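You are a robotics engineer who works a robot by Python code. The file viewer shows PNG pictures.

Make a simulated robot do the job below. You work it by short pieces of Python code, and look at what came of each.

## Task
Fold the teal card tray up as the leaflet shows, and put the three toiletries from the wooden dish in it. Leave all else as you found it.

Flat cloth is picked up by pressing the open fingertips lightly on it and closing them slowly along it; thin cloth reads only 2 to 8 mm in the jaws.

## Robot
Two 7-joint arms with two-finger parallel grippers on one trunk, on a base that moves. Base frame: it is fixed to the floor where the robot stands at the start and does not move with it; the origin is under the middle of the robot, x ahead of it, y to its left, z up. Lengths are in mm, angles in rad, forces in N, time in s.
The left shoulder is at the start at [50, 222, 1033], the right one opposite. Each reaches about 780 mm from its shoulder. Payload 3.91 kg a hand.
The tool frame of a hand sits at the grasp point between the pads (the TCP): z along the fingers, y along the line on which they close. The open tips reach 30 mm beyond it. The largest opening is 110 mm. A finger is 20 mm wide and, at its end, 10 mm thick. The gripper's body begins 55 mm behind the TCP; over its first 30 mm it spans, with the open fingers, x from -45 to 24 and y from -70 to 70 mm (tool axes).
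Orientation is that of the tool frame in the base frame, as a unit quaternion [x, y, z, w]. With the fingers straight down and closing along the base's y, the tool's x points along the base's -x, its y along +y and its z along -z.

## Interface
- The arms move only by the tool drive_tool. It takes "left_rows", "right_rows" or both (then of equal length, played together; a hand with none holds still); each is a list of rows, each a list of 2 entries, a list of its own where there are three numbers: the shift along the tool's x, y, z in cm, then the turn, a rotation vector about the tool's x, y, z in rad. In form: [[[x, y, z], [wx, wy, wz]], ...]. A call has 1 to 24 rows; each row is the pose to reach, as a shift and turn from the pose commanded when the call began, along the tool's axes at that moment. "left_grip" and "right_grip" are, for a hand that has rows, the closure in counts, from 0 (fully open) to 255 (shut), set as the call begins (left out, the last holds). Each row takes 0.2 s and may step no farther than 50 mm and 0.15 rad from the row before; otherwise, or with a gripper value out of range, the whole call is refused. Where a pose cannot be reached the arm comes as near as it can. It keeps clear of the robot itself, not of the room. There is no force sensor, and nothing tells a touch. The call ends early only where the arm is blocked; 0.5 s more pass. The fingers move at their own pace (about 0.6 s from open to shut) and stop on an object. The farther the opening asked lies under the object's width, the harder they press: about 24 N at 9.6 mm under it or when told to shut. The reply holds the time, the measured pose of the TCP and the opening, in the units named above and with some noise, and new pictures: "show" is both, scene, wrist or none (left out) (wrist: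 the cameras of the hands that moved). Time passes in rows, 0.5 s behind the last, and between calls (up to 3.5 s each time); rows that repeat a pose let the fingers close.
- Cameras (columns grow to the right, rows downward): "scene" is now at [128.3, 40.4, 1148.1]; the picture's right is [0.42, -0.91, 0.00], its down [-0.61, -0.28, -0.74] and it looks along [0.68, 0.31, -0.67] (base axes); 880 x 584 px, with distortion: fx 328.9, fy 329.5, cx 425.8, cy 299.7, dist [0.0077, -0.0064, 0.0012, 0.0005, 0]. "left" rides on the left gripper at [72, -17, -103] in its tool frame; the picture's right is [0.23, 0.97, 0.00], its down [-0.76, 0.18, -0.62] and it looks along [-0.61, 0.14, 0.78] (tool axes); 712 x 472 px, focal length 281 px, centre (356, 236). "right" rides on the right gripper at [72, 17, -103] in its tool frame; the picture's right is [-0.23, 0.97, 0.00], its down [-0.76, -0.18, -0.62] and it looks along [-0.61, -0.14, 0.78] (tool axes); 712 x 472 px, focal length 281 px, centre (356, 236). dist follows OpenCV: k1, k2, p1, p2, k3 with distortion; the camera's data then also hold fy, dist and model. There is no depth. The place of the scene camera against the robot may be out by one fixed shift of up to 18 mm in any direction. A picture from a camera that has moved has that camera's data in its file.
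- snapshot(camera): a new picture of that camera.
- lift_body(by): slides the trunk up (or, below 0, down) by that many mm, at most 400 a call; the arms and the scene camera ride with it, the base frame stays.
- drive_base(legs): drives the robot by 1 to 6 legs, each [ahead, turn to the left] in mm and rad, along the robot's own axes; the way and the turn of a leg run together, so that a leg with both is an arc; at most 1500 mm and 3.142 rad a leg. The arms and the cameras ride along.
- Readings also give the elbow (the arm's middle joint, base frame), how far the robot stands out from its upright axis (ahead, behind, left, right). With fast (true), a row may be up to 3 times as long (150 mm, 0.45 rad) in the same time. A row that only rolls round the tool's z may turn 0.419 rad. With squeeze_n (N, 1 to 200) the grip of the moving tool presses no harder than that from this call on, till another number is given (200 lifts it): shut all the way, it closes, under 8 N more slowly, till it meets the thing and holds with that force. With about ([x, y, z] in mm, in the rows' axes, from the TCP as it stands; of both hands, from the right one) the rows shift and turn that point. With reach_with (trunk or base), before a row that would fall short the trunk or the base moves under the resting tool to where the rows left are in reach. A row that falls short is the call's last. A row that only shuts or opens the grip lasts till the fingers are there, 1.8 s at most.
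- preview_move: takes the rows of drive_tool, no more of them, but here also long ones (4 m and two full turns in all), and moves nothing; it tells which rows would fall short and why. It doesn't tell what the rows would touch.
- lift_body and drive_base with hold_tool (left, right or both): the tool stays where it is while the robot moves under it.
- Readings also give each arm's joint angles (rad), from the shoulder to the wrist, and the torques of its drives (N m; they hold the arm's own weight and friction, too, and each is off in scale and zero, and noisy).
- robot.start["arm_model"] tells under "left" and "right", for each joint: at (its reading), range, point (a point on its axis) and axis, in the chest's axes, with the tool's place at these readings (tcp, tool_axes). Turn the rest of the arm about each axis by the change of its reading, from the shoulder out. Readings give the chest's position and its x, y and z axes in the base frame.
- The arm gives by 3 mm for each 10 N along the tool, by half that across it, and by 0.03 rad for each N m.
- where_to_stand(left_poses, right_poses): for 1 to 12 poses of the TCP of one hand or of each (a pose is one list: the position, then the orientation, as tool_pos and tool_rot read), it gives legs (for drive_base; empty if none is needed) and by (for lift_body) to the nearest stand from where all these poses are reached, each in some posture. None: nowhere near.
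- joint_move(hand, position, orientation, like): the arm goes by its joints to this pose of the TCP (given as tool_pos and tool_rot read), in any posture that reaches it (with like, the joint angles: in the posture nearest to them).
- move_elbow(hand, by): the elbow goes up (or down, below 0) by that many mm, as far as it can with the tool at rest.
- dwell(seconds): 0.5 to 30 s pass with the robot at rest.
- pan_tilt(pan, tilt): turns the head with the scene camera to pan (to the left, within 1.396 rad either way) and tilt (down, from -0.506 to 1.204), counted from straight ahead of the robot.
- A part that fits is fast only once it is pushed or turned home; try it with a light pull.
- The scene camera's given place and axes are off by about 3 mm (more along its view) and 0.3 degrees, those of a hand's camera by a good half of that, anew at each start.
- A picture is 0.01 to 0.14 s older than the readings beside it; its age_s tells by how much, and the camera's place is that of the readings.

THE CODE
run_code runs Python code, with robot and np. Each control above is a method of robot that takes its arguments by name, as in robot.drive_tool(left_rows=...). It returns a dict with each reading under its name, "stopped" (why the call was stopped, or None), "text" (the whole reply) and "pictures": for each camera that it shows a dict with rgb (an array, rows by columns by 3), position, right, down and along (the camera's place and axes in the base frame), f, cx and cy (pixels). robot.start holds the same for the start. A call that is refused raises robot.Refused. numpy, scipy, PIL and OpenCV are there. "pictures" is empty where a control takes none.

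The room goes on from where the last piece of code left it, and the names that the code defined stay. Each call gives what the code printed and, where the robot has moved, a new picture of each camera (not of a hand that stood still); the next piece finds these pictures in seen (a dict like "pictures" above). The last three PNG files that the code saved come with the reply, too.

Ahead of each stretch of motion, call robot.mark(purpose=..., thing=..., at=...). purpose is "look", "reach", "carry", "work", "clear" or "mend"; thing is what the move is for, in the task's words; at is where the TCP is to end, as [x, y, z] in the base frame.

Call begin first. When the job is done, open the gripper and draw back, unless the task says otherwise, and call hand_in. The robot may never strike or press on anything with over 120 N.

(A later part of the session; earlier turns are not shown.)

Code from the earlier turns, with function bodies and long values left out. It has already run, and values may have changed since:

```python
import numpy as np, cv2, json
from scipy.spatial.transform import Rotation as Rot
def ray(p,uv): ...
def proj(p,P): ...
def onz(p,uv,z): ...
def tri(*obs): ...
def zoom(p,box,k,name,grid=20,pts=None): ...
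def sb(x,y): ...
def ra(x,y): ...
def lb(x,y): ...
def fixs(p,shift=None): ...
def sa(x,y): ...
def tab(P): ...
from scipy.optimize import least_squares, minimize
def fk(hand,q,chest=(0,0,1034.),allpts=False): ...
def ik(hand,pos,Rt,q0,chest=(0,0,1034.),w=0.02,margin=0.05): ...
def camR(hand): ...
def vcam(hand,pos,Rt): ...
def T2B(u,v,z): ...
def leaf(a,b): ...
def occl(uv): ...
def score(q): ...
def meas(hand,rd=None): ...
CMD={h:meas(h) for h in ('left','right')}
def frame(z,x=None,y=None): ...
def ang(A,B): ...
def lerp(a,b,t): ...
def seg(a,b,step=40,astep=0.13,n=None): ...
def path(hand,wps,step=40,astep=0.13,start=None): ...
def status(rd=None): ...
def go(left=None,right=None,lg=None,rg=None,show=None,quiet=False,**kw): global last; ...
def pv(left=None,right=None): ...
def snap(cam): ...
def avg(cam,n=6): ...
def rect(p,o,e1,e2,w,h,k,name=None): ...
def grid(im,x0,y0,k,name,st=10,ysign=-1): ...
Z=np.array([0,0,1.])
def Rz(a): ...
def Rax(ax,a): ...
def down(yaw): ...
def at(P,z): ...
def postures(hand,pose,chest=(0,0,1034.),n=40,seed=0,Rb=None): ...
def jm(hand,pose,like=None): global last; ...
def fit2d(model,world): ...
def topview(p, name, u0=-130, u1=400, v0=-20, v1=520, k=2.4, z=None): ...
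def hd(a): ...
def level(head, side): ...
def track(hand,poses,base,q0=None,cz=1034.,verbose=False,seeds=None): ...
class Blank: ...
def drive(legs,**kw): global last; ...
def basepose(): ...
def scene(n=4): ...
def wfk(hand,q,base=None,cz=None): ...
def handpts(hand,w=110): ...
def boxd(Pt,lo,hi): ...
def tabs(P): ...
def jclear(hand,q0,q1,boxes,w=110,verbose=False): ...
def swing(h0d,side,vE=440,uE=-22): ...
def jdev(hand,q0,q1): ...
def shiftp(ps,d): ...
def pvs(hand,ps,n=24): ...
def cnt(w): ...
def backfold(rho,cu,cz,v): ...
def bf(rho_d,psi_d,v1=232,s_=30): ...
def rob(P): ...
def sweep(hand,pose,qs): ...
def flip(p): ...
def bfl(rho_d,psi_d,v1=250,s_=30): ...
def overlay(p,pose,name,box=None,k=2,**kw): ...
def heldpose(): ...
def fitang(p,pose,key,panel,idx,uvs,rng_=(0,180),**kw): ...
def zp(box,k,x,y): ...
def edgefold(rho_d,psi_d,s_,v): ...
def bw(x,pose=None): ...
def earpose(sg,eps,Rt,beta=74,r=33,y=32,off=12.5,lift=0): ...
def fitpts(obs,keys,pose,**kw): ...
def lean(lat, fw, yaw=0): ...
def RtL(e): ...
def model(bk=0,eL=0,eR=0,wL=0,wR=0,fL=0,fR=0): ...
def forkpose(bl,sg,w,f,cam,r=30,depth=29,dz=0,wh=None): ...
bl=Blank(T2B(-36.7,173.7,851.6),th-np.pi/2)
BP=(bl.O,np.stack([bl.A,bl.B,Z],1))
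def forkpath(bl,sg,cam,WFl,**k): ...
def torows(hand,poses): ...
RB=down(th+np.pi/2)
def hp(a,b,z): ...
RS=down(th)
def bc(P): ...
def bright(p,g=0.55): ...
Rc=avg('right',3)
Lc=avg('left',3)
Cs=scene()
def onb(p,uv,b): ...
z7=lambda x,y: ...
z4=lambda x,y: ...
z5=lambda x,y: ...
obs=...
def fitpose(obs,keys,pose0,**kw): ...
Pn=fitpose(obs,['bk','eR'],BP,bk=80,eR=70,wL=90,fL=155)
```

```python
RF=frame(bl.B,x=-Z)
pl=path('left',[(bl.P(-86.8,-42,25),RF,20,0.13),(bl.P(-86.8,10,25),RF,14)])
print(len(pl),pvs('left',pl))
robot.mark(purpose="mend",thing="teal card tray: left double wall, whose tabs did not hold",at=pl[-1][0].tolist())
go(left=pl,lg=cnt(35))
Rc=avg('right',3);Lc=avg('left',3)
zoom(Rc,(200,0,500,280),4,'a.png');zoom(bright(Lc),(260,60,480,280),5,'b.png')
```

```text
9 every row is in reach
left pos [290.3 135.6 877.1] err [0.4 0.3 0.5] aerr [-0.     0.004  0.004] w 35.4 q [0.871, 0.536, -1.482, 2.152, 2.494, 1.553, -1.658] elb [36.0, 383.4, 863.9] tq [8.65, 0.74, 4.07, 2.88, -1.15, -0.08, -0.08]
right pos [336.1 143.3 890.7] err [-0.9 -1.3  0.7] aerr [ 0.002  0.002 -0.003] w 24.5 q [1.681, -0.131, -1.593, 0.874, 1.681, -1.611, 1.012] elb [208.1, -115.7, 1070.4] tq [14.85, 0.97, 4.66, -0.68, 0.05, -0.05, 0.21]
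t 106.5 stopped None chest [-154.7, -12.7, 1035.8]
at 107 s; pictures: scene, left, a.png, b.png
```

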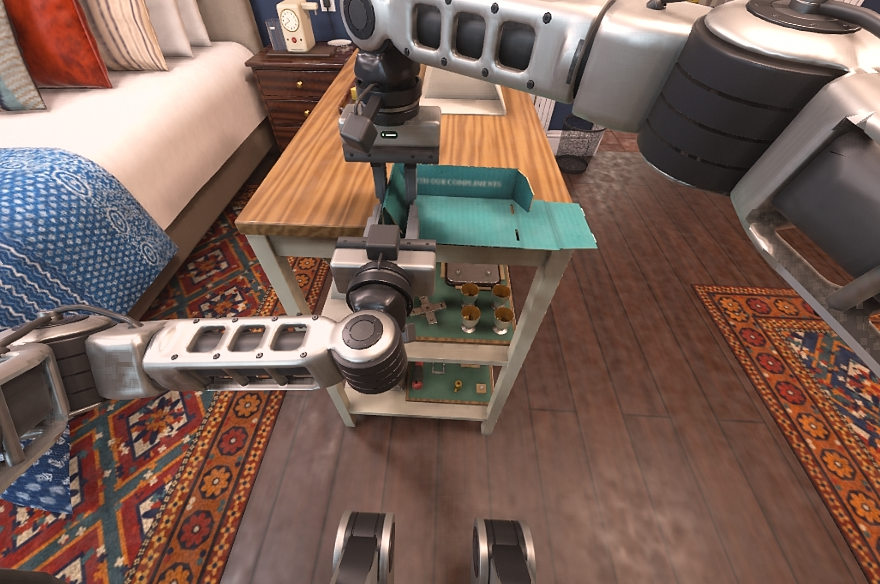

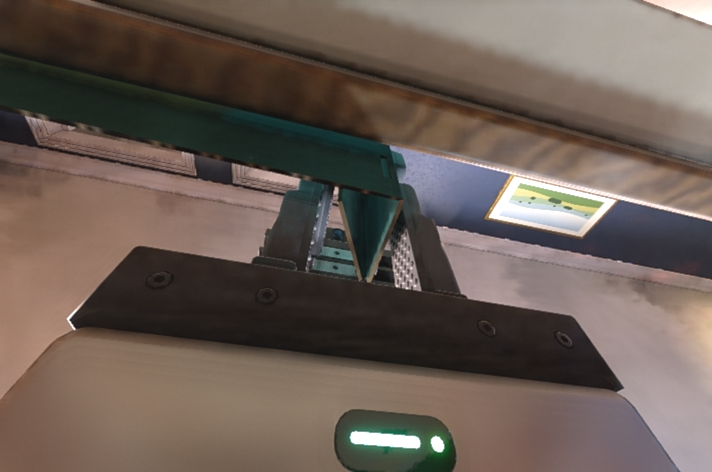

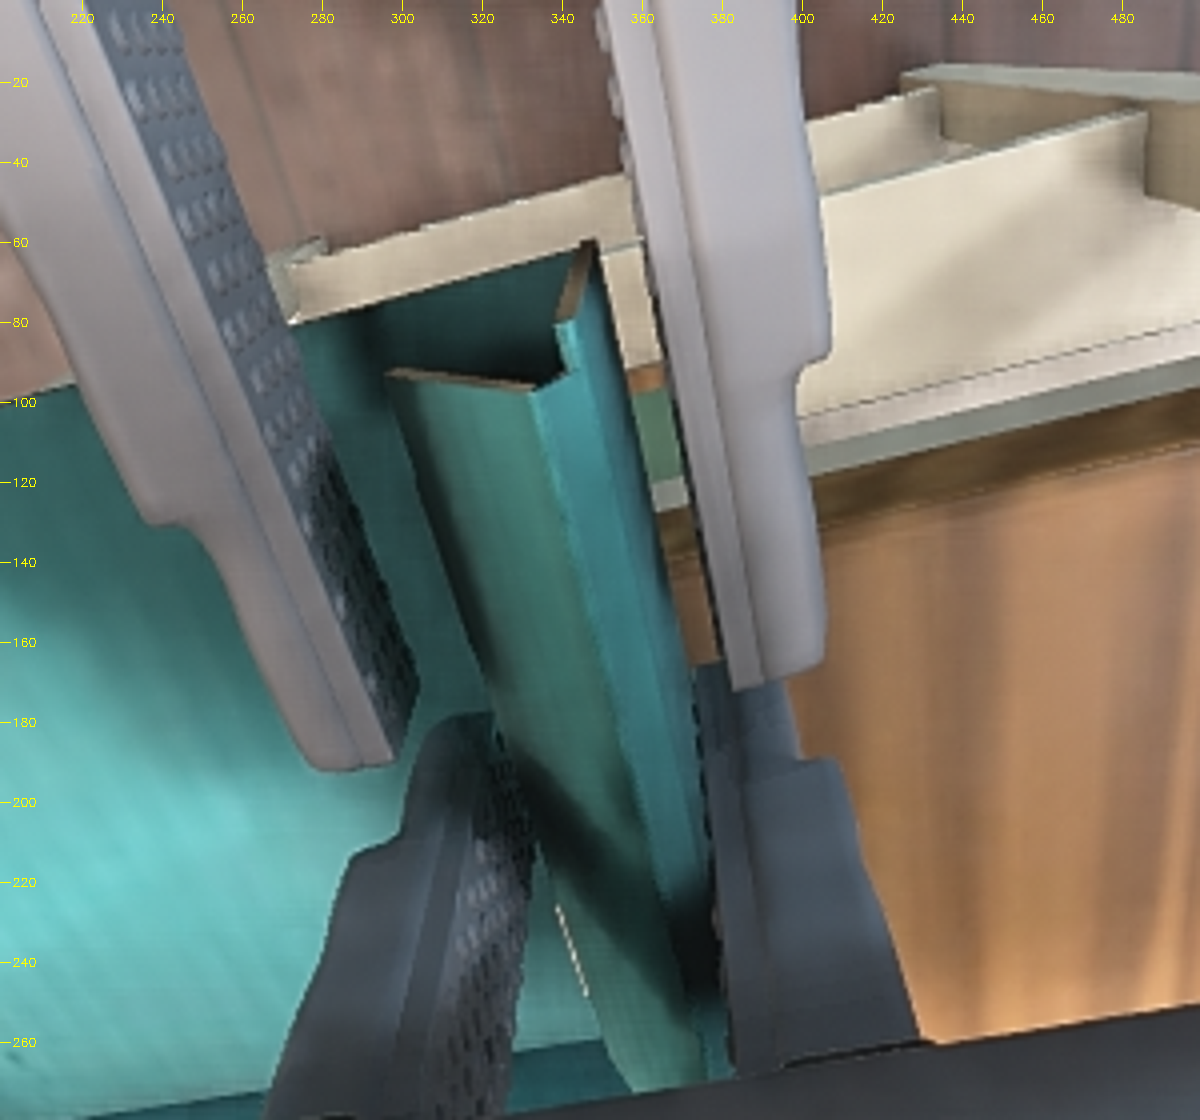

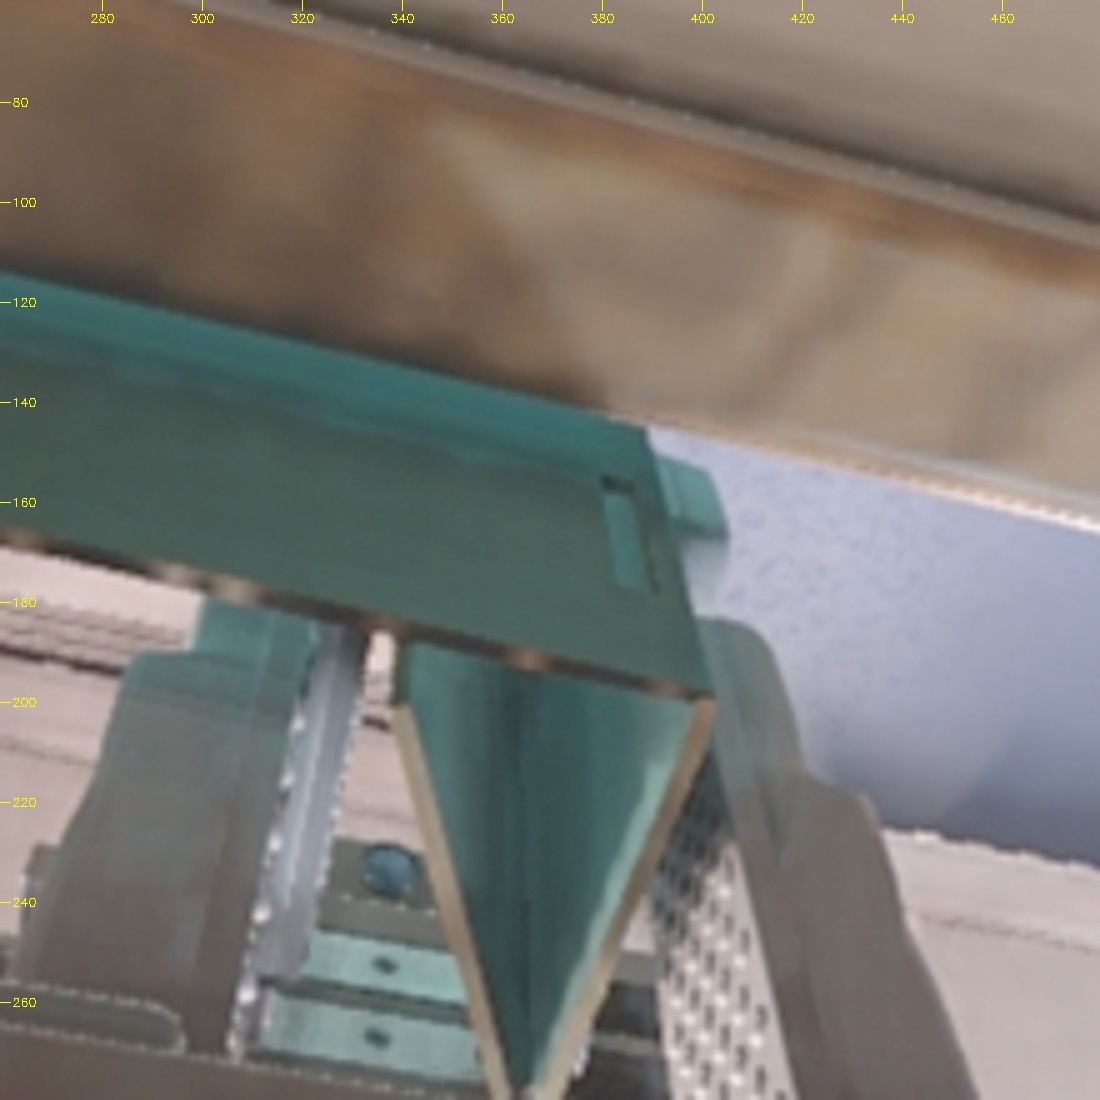

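```python
pr=[CMD['right']]*3+path('right',[(hp(-87,58,942),RS,26),(hp(15,116,942),RB,30,0.14),(hp(15,116,889),RB,20)])
pl=[CMD['left']]*8+[(bl.P(-86.8,10,23.5),RF),(bl.P(-86.8,10,22),RF)]
print(pvs('right',pr))
robot.mark(purpose="mend",thing="teal card tray: hold the back wall upright",at=hp(15,113,885).tolist())
go(left=pl,right=pr,lg=cnt(18),rg=cnt(32))
Rc=avg('right',3);Lc=avg('left',3);Cs=scene()
zoom(Cs,(360,140,620,270),5,'a.png');zoom(bright(Lc),(260,60,480,280),5,'b.png')
```

```text
every row is in reach
left pos [289.7 134.6 873.4] err [-0.2 -0.7 -0.2] aerr [-0.     0.001  0.001] w 18.1 q [0.864, 0.536, -1.484, 2.142, 2.484, 1.546, -1.649] elb [28.7, 382.8, 860.7] tq [8.69, -0.6, 4.14, 2.4, -1.15, -0.06, -0.06]
right pos [410.4  51.2 891. ] err [-1.1 -1.6  2. ] aerr [ 0.001  0.004 -0.003] w 31.2 q [1.663, 0.058, -1.581, 0.817, 1.646, -1.632, -0.801] elb [224.2, -169.9, 1063.0] tq [16.5, 0.75, 4.47, -0.36, -0.01, -0.08, 0.2]
t 111.5 stopped None chest [-154.7, -14.0, 1034.4]
at 111 s; pictures: scene, right, left, a.png, b.png
```

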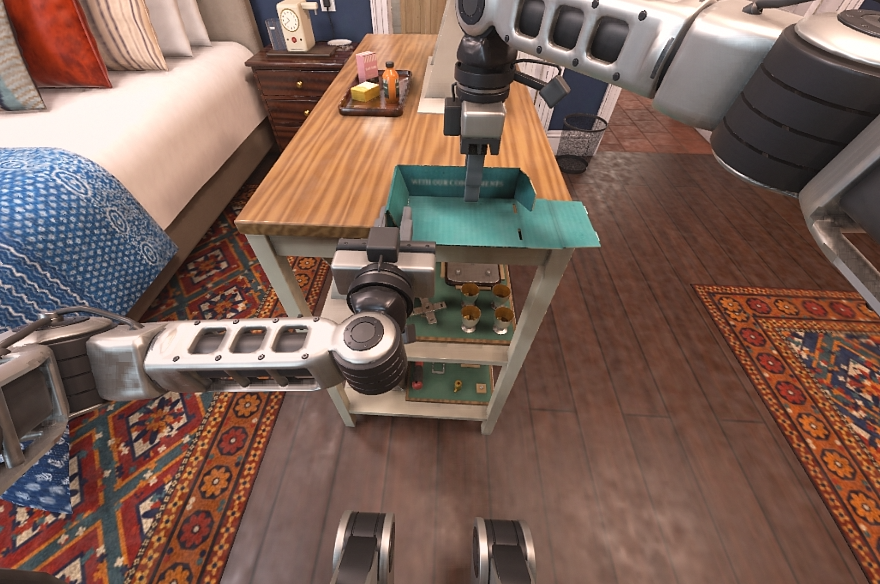

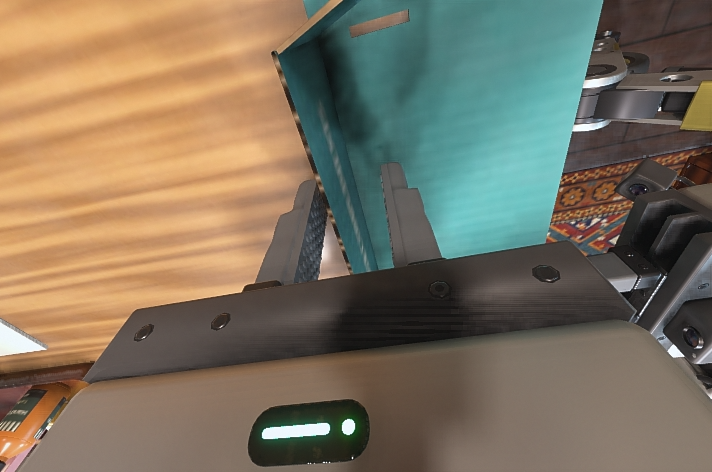

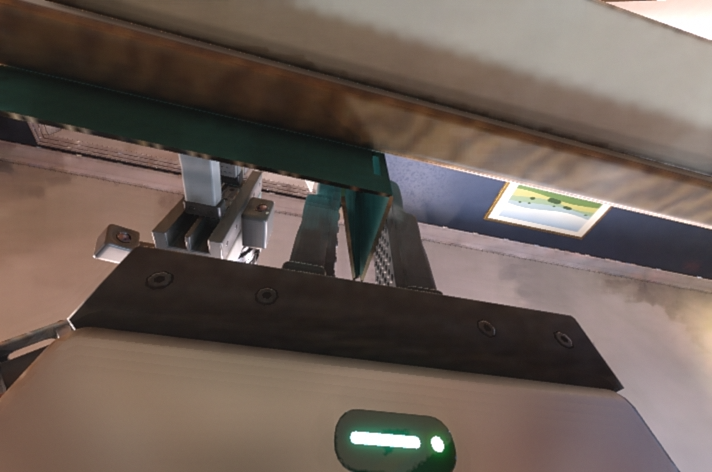

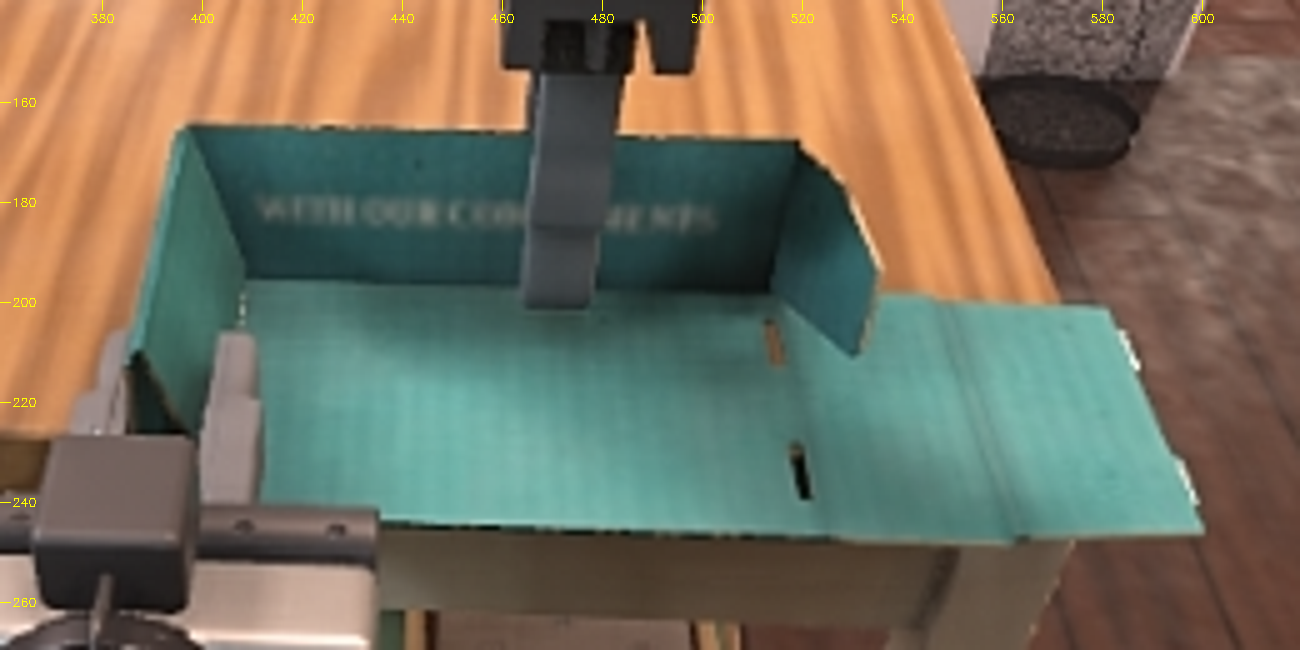

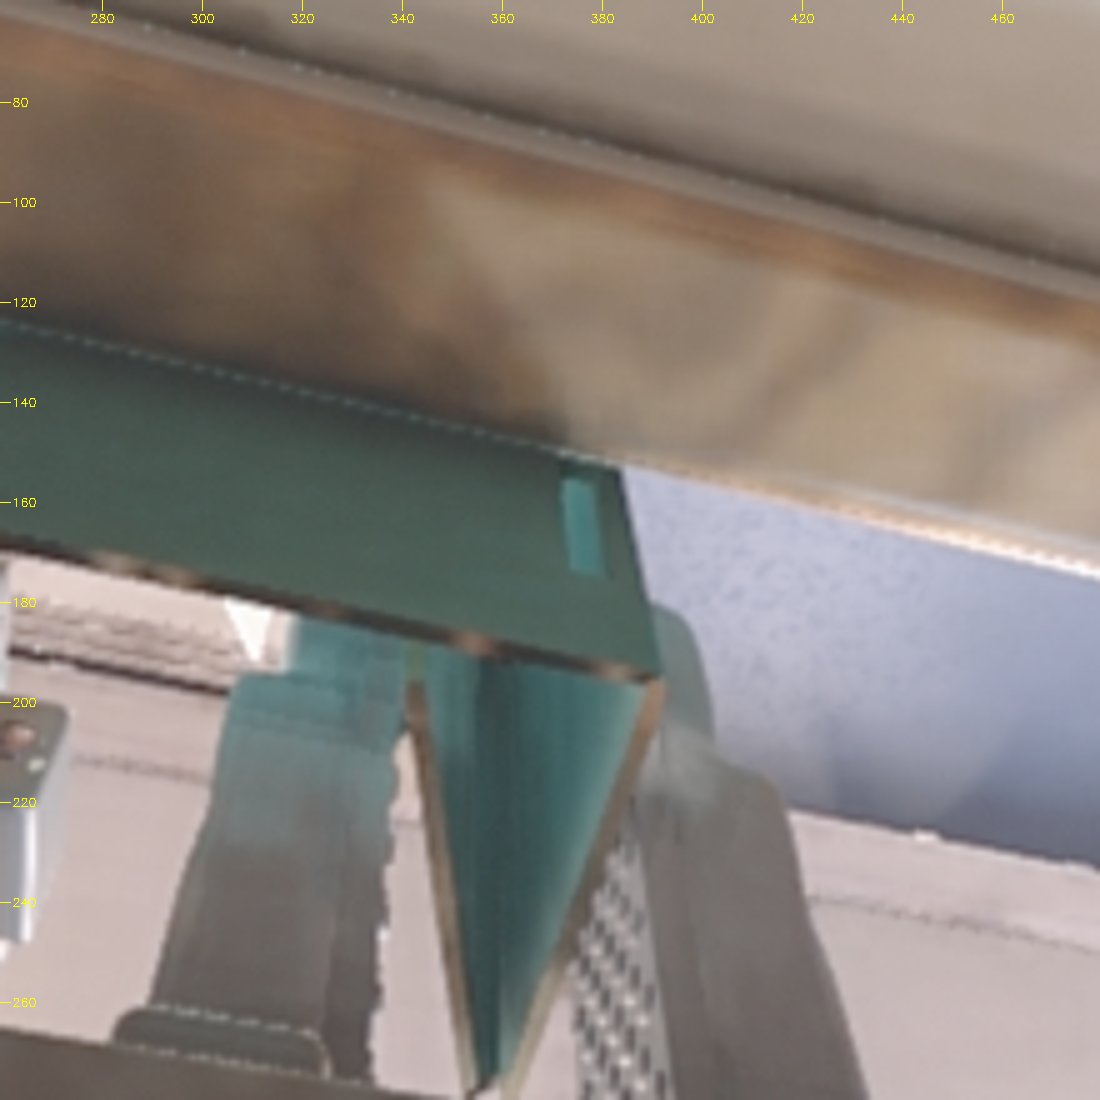

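```python
def onn(p,uv,n):
    o,d=ray(p,uv);o=bc(o);d=BP[1].T@d;return o+d*(n-o[2])/d[2]
print('crease pts',onn(Rc,(320,42),.8),onn(Rc,(376,270),.8),'front',onn(Rc,(601,2),.8),onn(Rc,(549,240),.8),'R tcp',bc(meas('right')[0]),'L tcp',bc(meas('left')[0]))
```

```text
crease pts [ 83.029 114.707   0.8  ] [-53.256 117.032   0.8  ] front [70.369  5.754  0.8  ] [-52.142   2.792   0.8  ] R tcp [ 16.373 114.673  39.4  ] L tcp [-86.14   9.72  21.8 ]
at 111 s; pictures: none, as the robot has not moved
```

```python
go(right=[(hp(15,114.3,887),RB),(hp(15,114,886),RB),(hp(15,114,886),RB),(hp(15,114,885),RB),(hp(15,114,883.5),RB)],rg=255,squeeze_n=200)
robot.mark(purpose="mend",thing="teal card tray: press the left flap's tabs into their slots",at=bl.P(-92.6,10,20).tolist())
go(left=[(bl.P(-90,10,22),RF),(bl.P(-92.6,10,21),RF),(bl.P(-92.6,10,20),RF),(bl.P(-92.6,10,19.5),RF)],lg=255,squeeze_n=200)
Rc=avg('right',3);Lc=avg('left',4);Cs=scene()
zoom(Cs,(360,140,620,270),5,'a.png');zoom(bright(Lc),(310,130,430,280),7,'b.png')
```

```text
left pos [289.4 134.4 873.5] err [-0.5 -0.9 -0.1] aerr [-0.     0.001  0.001] w 18.1 q [0.864, 0.536, -1.485, 2.142, 2.484, 1.546, -1.648] elb [28.7, 382.8, 860.7] tq [8.78, 0.15, 4.29, 2.52, -1.22, -0.26, -0.04]
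right pos [409.7  50.5 889.6] err [ 0.2 -1.9  6.1] aerr [ 0.004 -0.001 -0.005] w 1.3 q [1.662, 0.061, -1.58, 0.827, 1.641, -1.628, -0.794] elb [224.7, -168.8, 1059.6] tq [10.08, -0.76, 3.27, 0.77, 0.58, 0.38, 0.25]
t 112.7 stopped None chest [-155.1, -14.3, 1034.5]
left pos [288.3 140.6 872.5] err [-0.6 -0.4  1.4] aerr [ 0.003 -0.004  0.001] w 5.3 q [0.86, 0.557, -1.487, 2.149, 2.473, 1.538, -1.641] elb [29.4, 386.0, 865.1] tq [7.53, -0.3, 3.67, 1.56, -0.12, -0.25, 0.1]
right pos [409.3  50.9 889.6] err [-0.2 -1.5  6.1] aerr [ 0.002 -0.007 -0.002] w 1.3 q [1.662, 0.063, -1.581, 0.833, 1.637, -1.625, -0.792] elb [224.7, -168.8, 1059.6] tq [10.96, -0.87, 3.33, 0.37, 0.64, 0.18, 0.2]
t 113.7 stopped None chest [-155.4, -12.2, 1034.1]
at 114 s; pictures: scene, right, left, a.png, b.png
```

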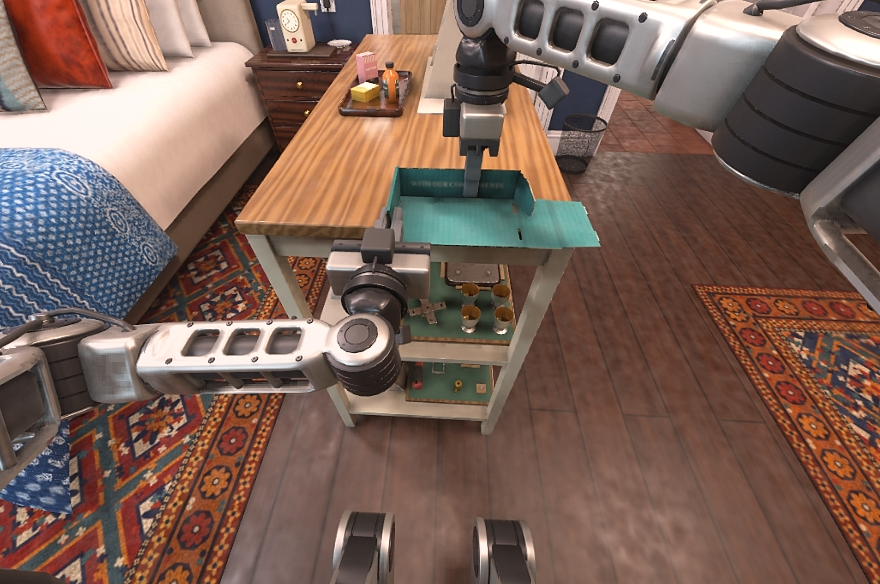

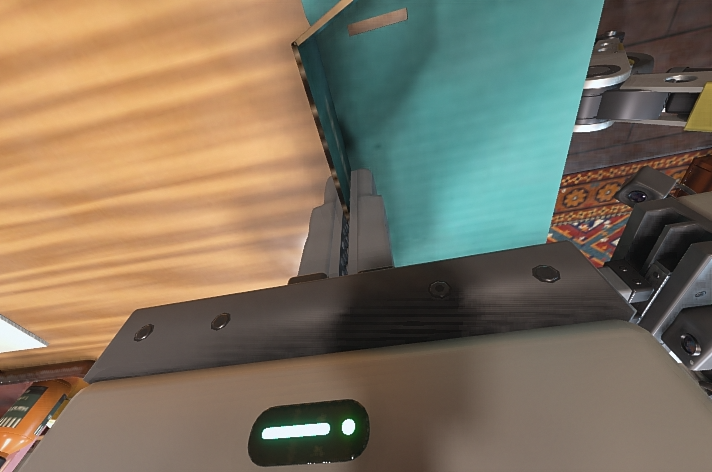

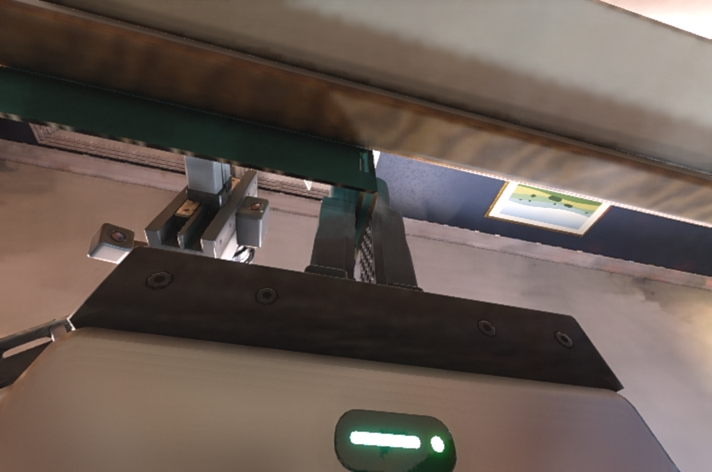

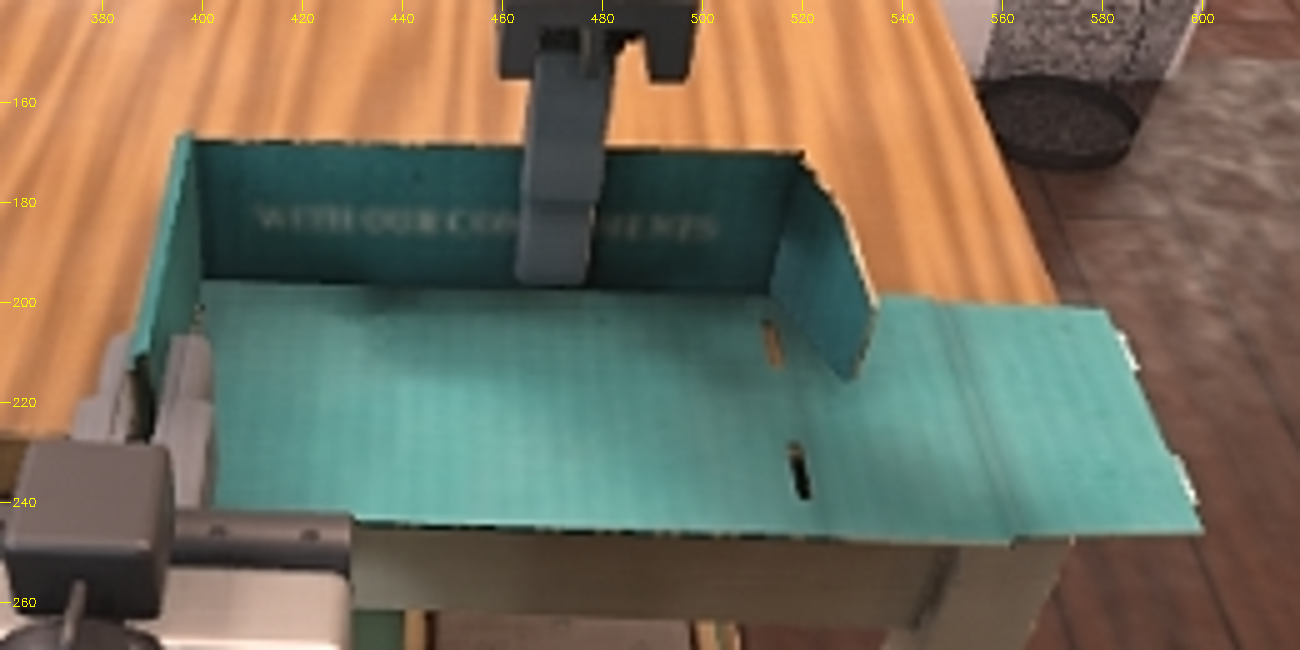

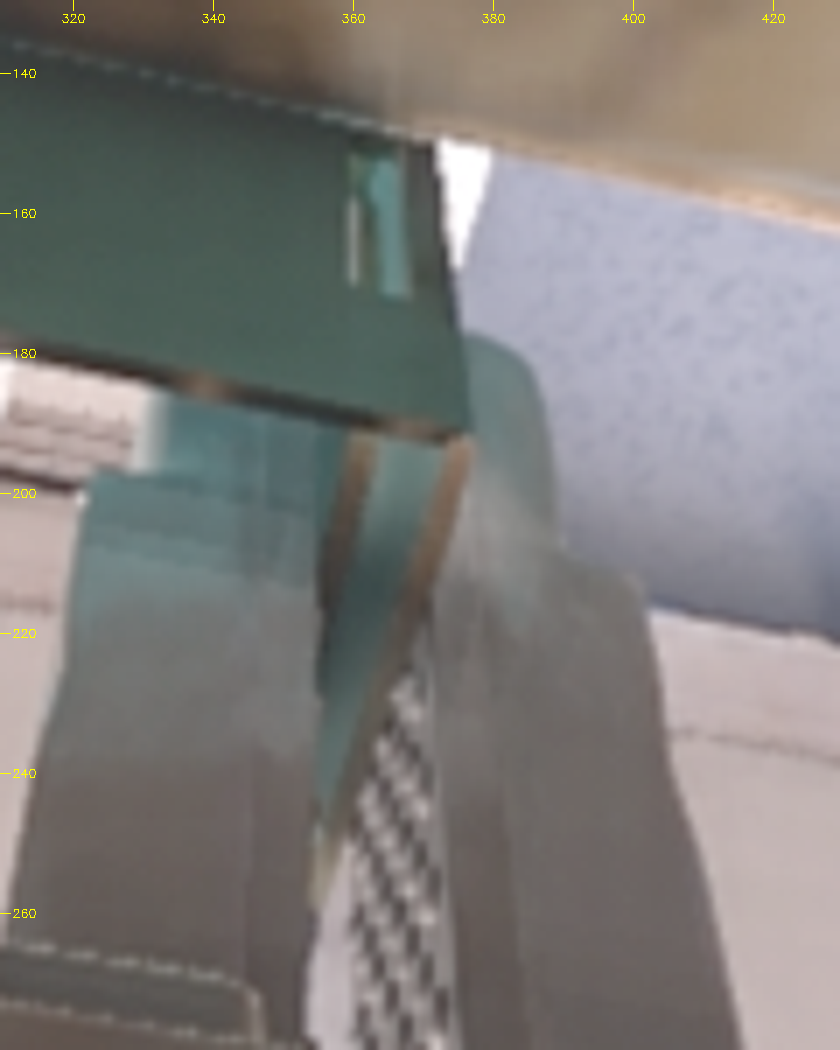

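```python
pL,RL=meas('left');print(bc(pL),bc(Lc['position']))
zoom(bright(Lc,.45),(345,140,390,200),18,'a.png',grid=5)
for nm,uv,b in (('white near',(359.6,170),16),('white far',(359.4,158),30),('slot near out',(368,172),14),('floor corner',(376.3,192),0),('wall in',(372.5,193),-1),('flap in',(359,193),5),('flap out',(362.7,193),5)):
    print(nm,[onb(Lc,uv,b+o).round(1) for o in (1.5,3)])
```

```text
[-92.29    9.349  20.9  ] [-74.733 -93.469 -52.2  ]
white near [array([-88.2,  17.5,  -0.6]), array([-88.4,  19. ,   0.1])]
white far [array([-88.4,  31.5,   0.1]), array([-88.6,  33. ,   0.7])]
slot near out [array([-91.6,  15.5,  -1.4]), array([-91.9,  17. ,  -0.7])]
floor corner [array([-94.7,   1.5,  -0.6]), array([-95. ,   3. ,   0.3])]
wall in [array([-93.2,   0.5,  -0.3]), array([-93.5,   2. ,   0.5])]
flap in [array([-89. ,   6.5,   4.2]), array([-89.2,   8. ,   5. ])]
flap out [array([-90.4,   6.5,   3.9]), array([-90.7,   8. ,   4.7])]
at 114 s; pictures: a.png
```

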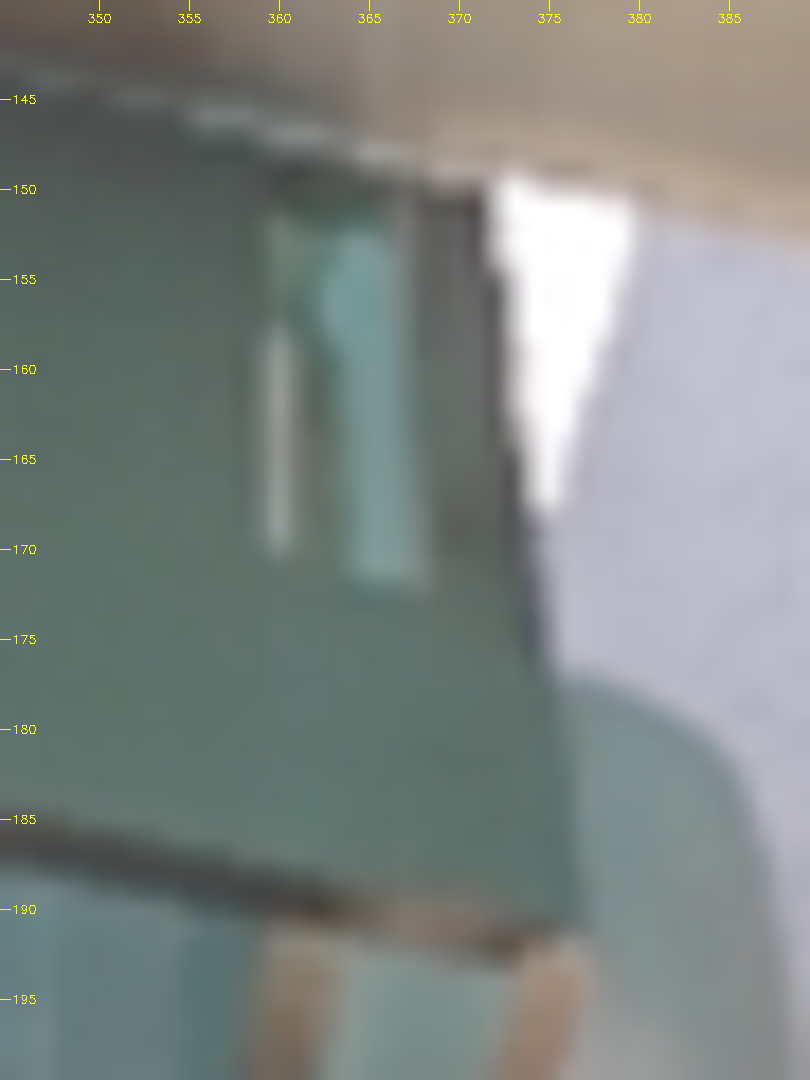

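```python
go(left=[(bl.P(-92.6,10,n),RF) for n in (18,16.5,15)])
Lc=avg('left',4);print(bc(meas('left')[0]))
zoom(bright(Lc,.45),(345,140,390,210),14,'a.png',grid=5)
```

```text
left pos [288.3 140.7 872.3] err [-0.6 -0.3  5.7] aerr [ 0.002 -0.007  0.005] w 5.3 q [0.857, 0.557, -1.485, 2.145, 2.47, 1.534, -1.637] elb [27.1, 387.1, 865.5] tq [3.62, 0.85, 0.67, 0.29, 1.71, -0.21, 0.22]
right pos [409.3  51.  889.7] err [-0.2 -1.4  6.2] aerr [ 0.002 -0.01  -0.   ] w 1.3 q [1.662, 0.063, -1.581, 0.831, 1.637, -1.623, -0.794] elb [224.7, -168.8, 1059.6] tq [10.97, -0.91, 3.0, -0.06, 0.29, 0.22, 0.2]
t 114.5 stopped None chest [-155.8, -13.8, 1034.6]
[-92.388   9.366  20.7  ]
at 115 s; pictures: scene, left, a.png
```

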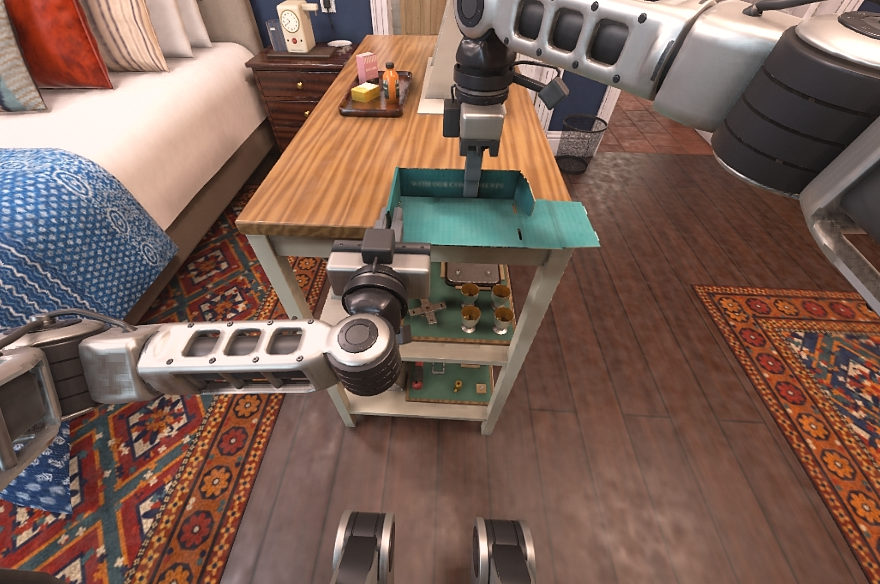

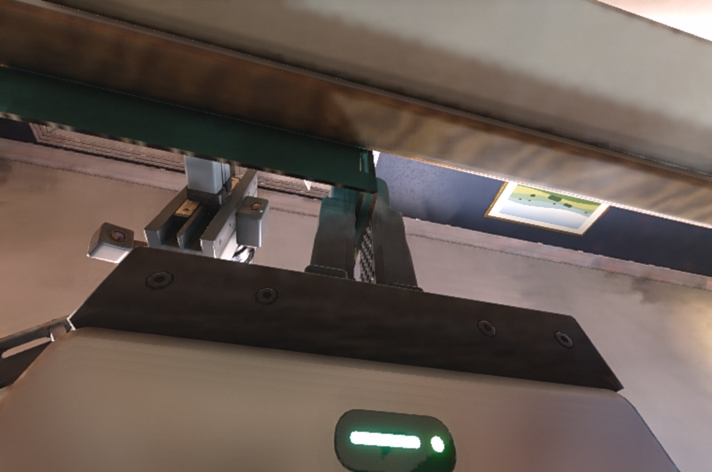

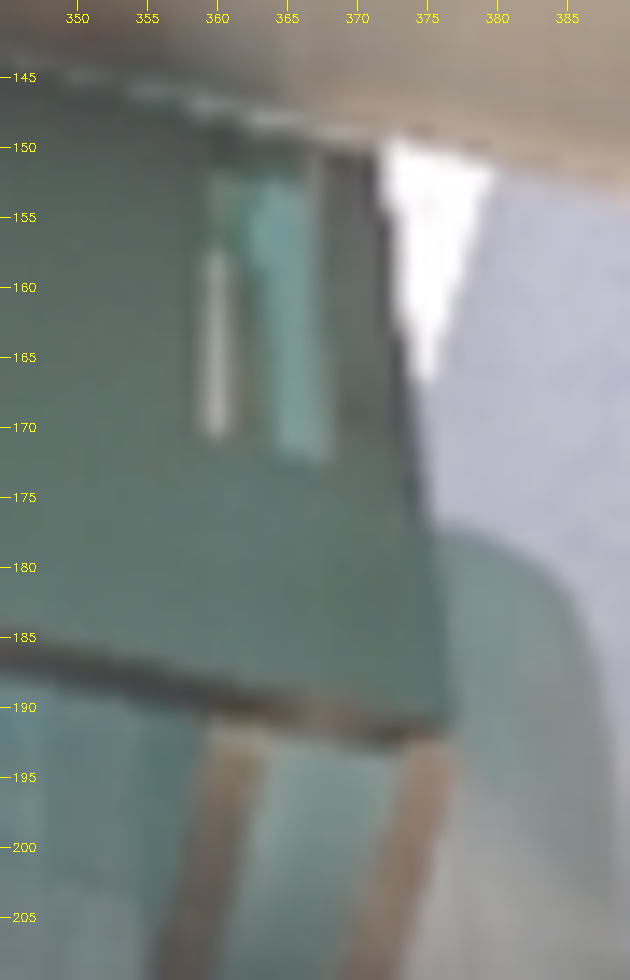

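```python
go(left=[(bl.P(-92.6,10,n),RF) for n in (15,15,14.5,14)],lg=255,squeeze_n=8)
Lc=avg('left',4);print(bc(meas('left')[0]))
zoom(bright(Lc,.45),(345,140,390,230),12,'a.png',grid=5)
Cs=scene(6);zoom(Cs,(370,155,430,235),12,'b.png',grid=5)
```

```text
left pos [289.6 140.4 871.3] err [ 0.7 -0.6  5.7] aerr [-0.    -0.013  0.005] w 6.2 q [0.855, 0.557, -1.489, 2.142, 2.457, 1.532, -1.632] elb [25.5, 388.9, 860.1] tq [3.59, 1.23, 0.22, 0.97, 1.54, -0.08, 0.15]
right pos [409.3  51.  889.6] err [-0.2 -1.4  6.1] aerr [ 0.002 -0.007 -0.   ] w 1.3 q [1.662, 0.061, -1.581, 0.831, 1.637, -1.625, -0.796] elb [224.7, -168.8, 1059.6] tq [11.76, -0.33, 3.18, 0.49, 0.27, 0.18, 0.25]
t 115.4 stopped None chest [-155.6, -13.8, 1034.5]
[-91.874  10.597  19.7  ]
at 115 s; pictures: scene, left, a.png, b.png
```

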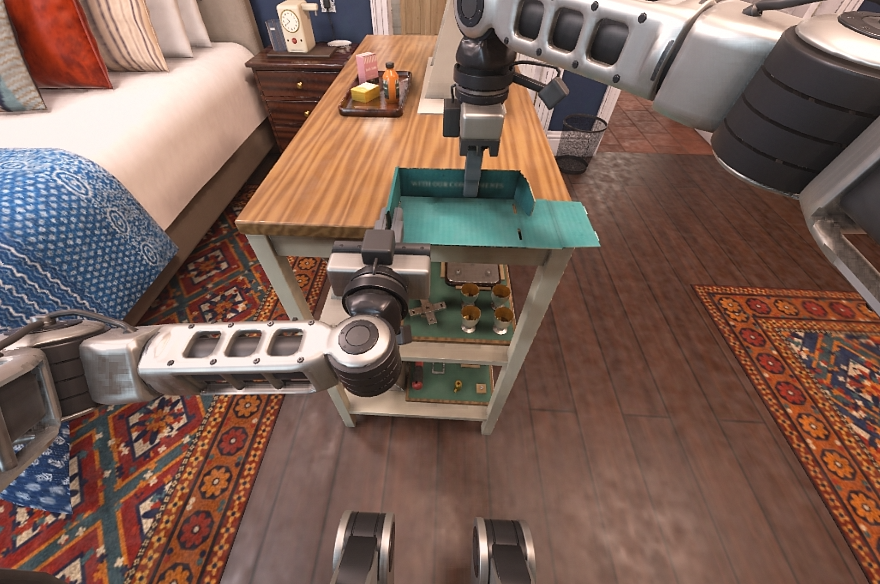

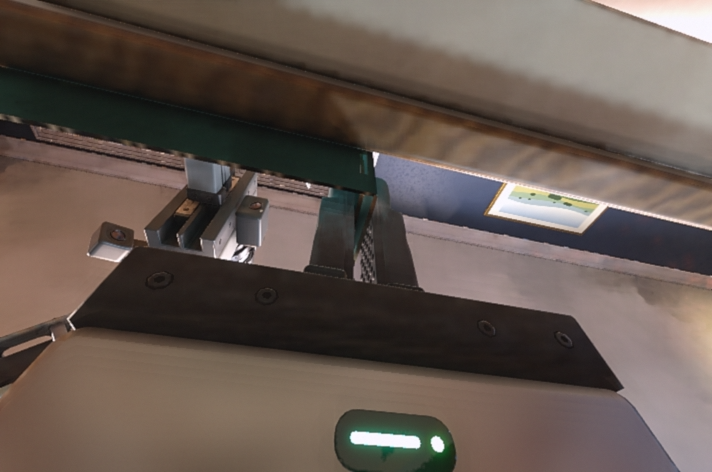

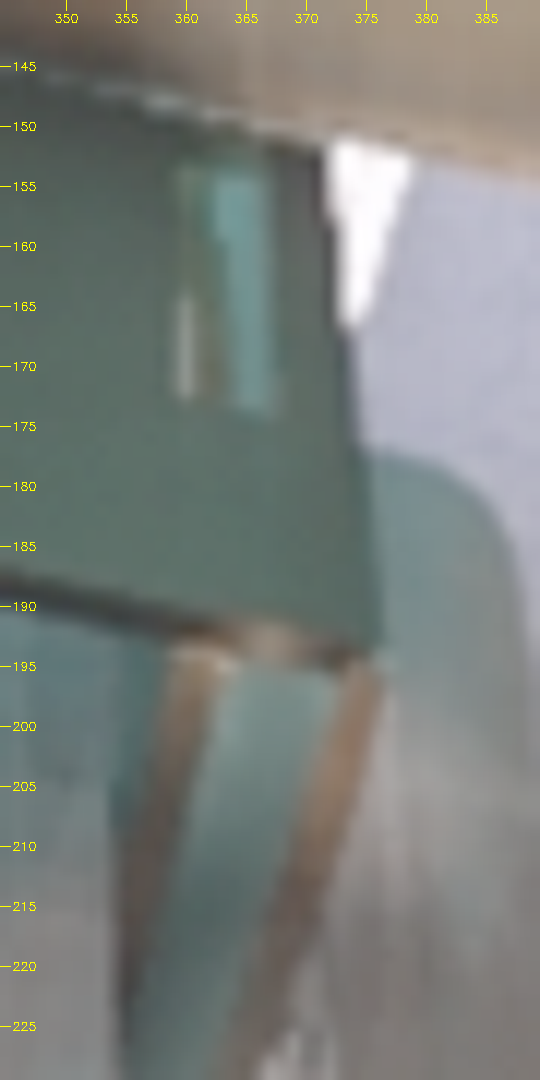

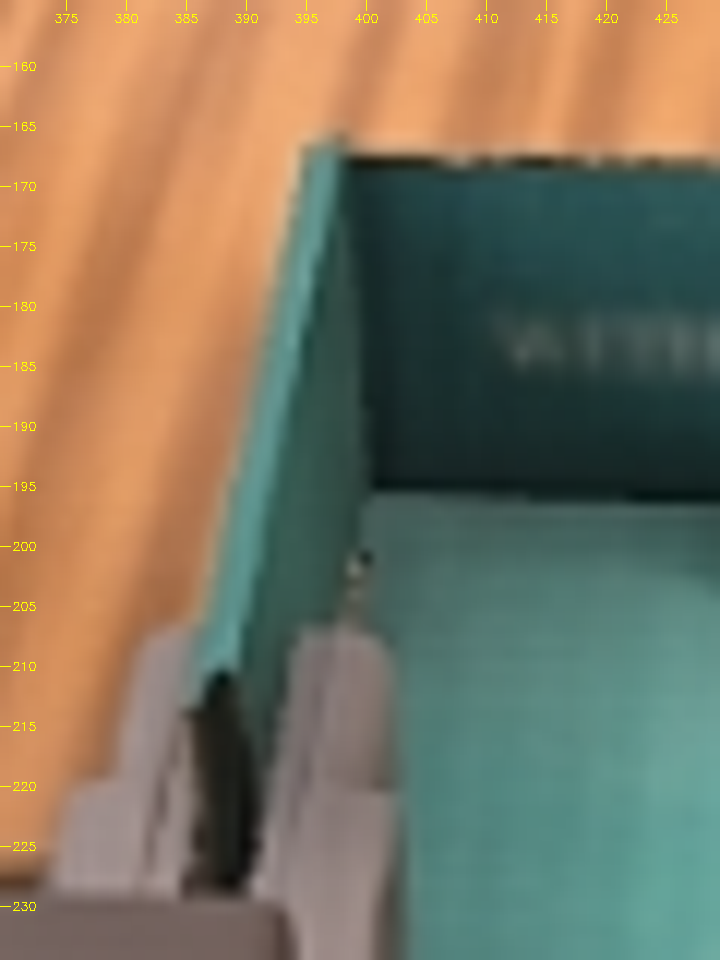

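```python
go(left=[(bl.P(-92,10,n),RF) for n in (17,19,19)],quiet=True)
go(left=[(bl.P(-90.3,10,19),RF)]*2,lg=cnt(10),squeeze_n=200)
Lc=avg('left',4);print(bc(meas('left')[0]))
zoom(bright(Lc,.45),(335,140,395,285),7.5,'a.png',grid=5)
Cs=scene(6);zoom(Cs,(370,155,430,235),12,'b.png',grid=5)
```

```text
left pos [288.9 139.  870.8] err [-0.4  0.3  0.2] aerr [ 0.    -0.001  0.007] w 10.0 q [0.855, 0.548, -1.485, 2.145, 2.473, 1.543, -1.646] elb [29.9, 385.3, 863.8] tq [8.08, -0.66, 4.34, 2.66, -0.96, -0.06, -0.11]
right pos [409.6  51.  889.6] err [ 0.1 -1.4  6.1] aerr [ 0.002 -0.004 -0.   ] w 1.3 q [1.662, 0.059, -1.581, 0.826, 1.639, -1.627, -0.798] elb [224.7, -168.8, 1059.6] tq [10.84, -0.58, 3.05, -0.24, 0.31, 0.29, 0.2]
t 116.6 stopped None chest [-155.5, -12.9, 1034.5]
[-90.612   9.671  19.2  ]
at 117 s; pictures: scene, left, a.png, b.png
```

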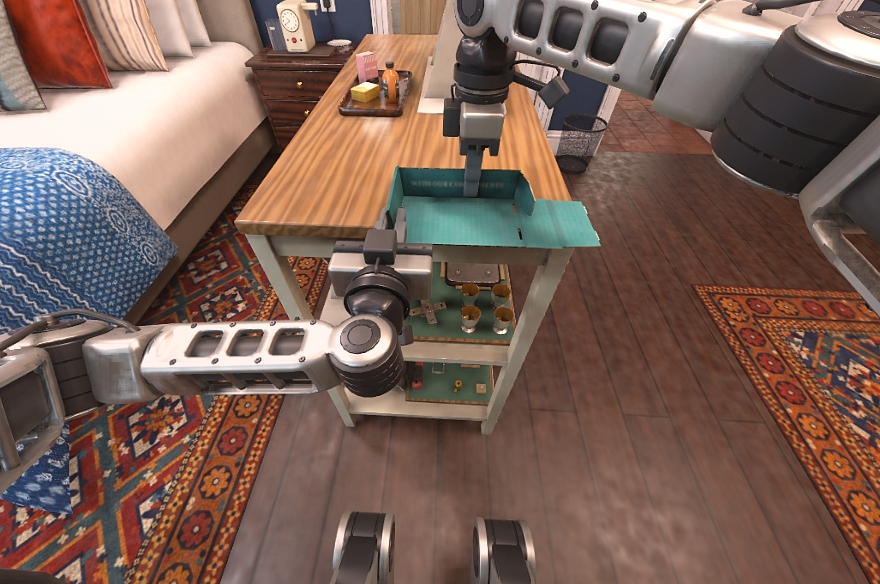

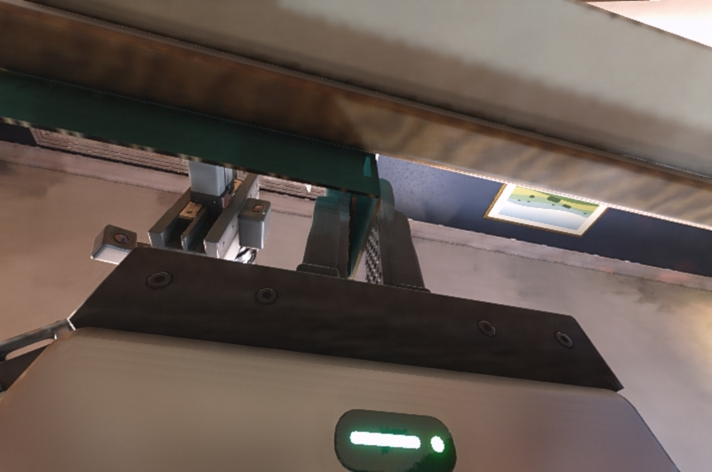

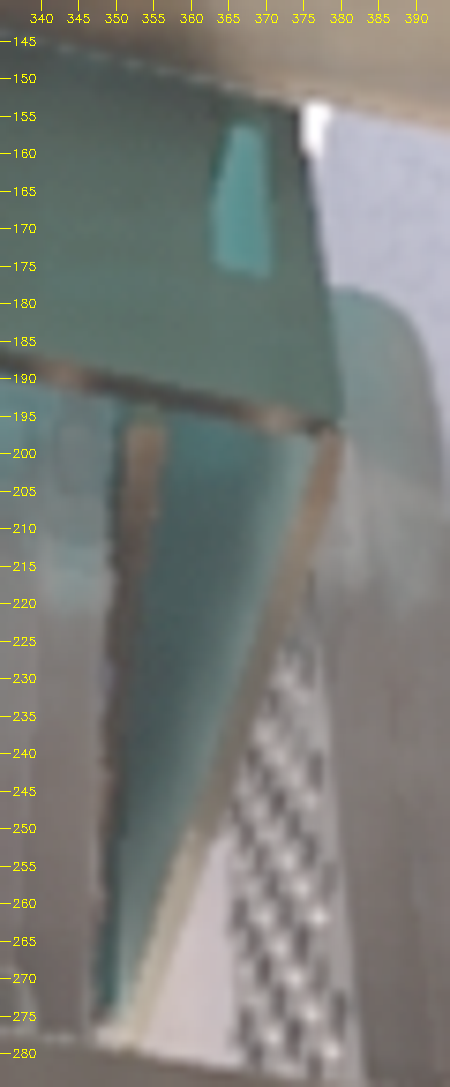

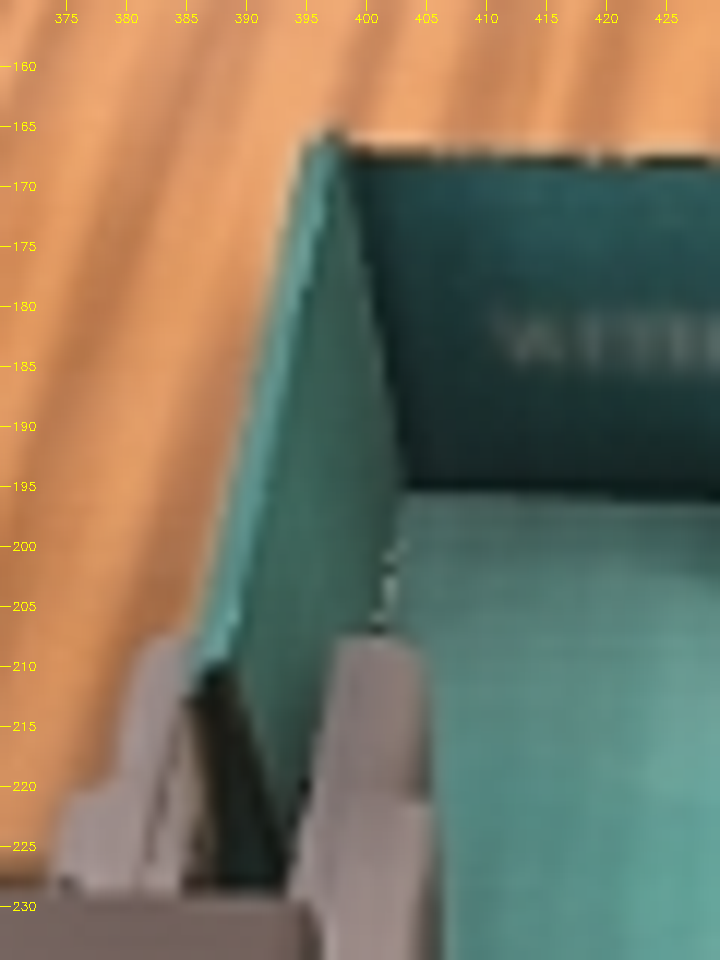

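```python
for o in (1.5,2.5,3.5):
    print('flap corner',onb(Lc,(353.5,196.3),5+o).round(1),'floor edge',onb(Lc,(353.5,191.8),o).round(1),'wall corner',onb(Lc,(378.3,196.8),o-1).round(1),'top',onb(Lc,(349.5,277),o+2).round(1))
zoom(bright(Lc,.5),(340,180,390,215),20,'a.png',grid=5)
```

```text
flap corner [-85.9   6.5   5.6] floor edge [-84.8   1.5   0.8] wall corner [-94.5   0.5   0.2] top [-93.9   3.5  49.7]
flap corner [-86.1   7.5   6.2] floor edge [-85.    2.5   1.3] wall corner [-94.8   1.5   0.8] top [-94.1   4.5  50.7]
flap corner [-86.2   8.5   6.8] floor edge [-85.1   3.5   1.9] wall corner [-95.    2.5   1.3] top [-94.3   5.5  51.8]
at 117 s; pictures: a.png
```

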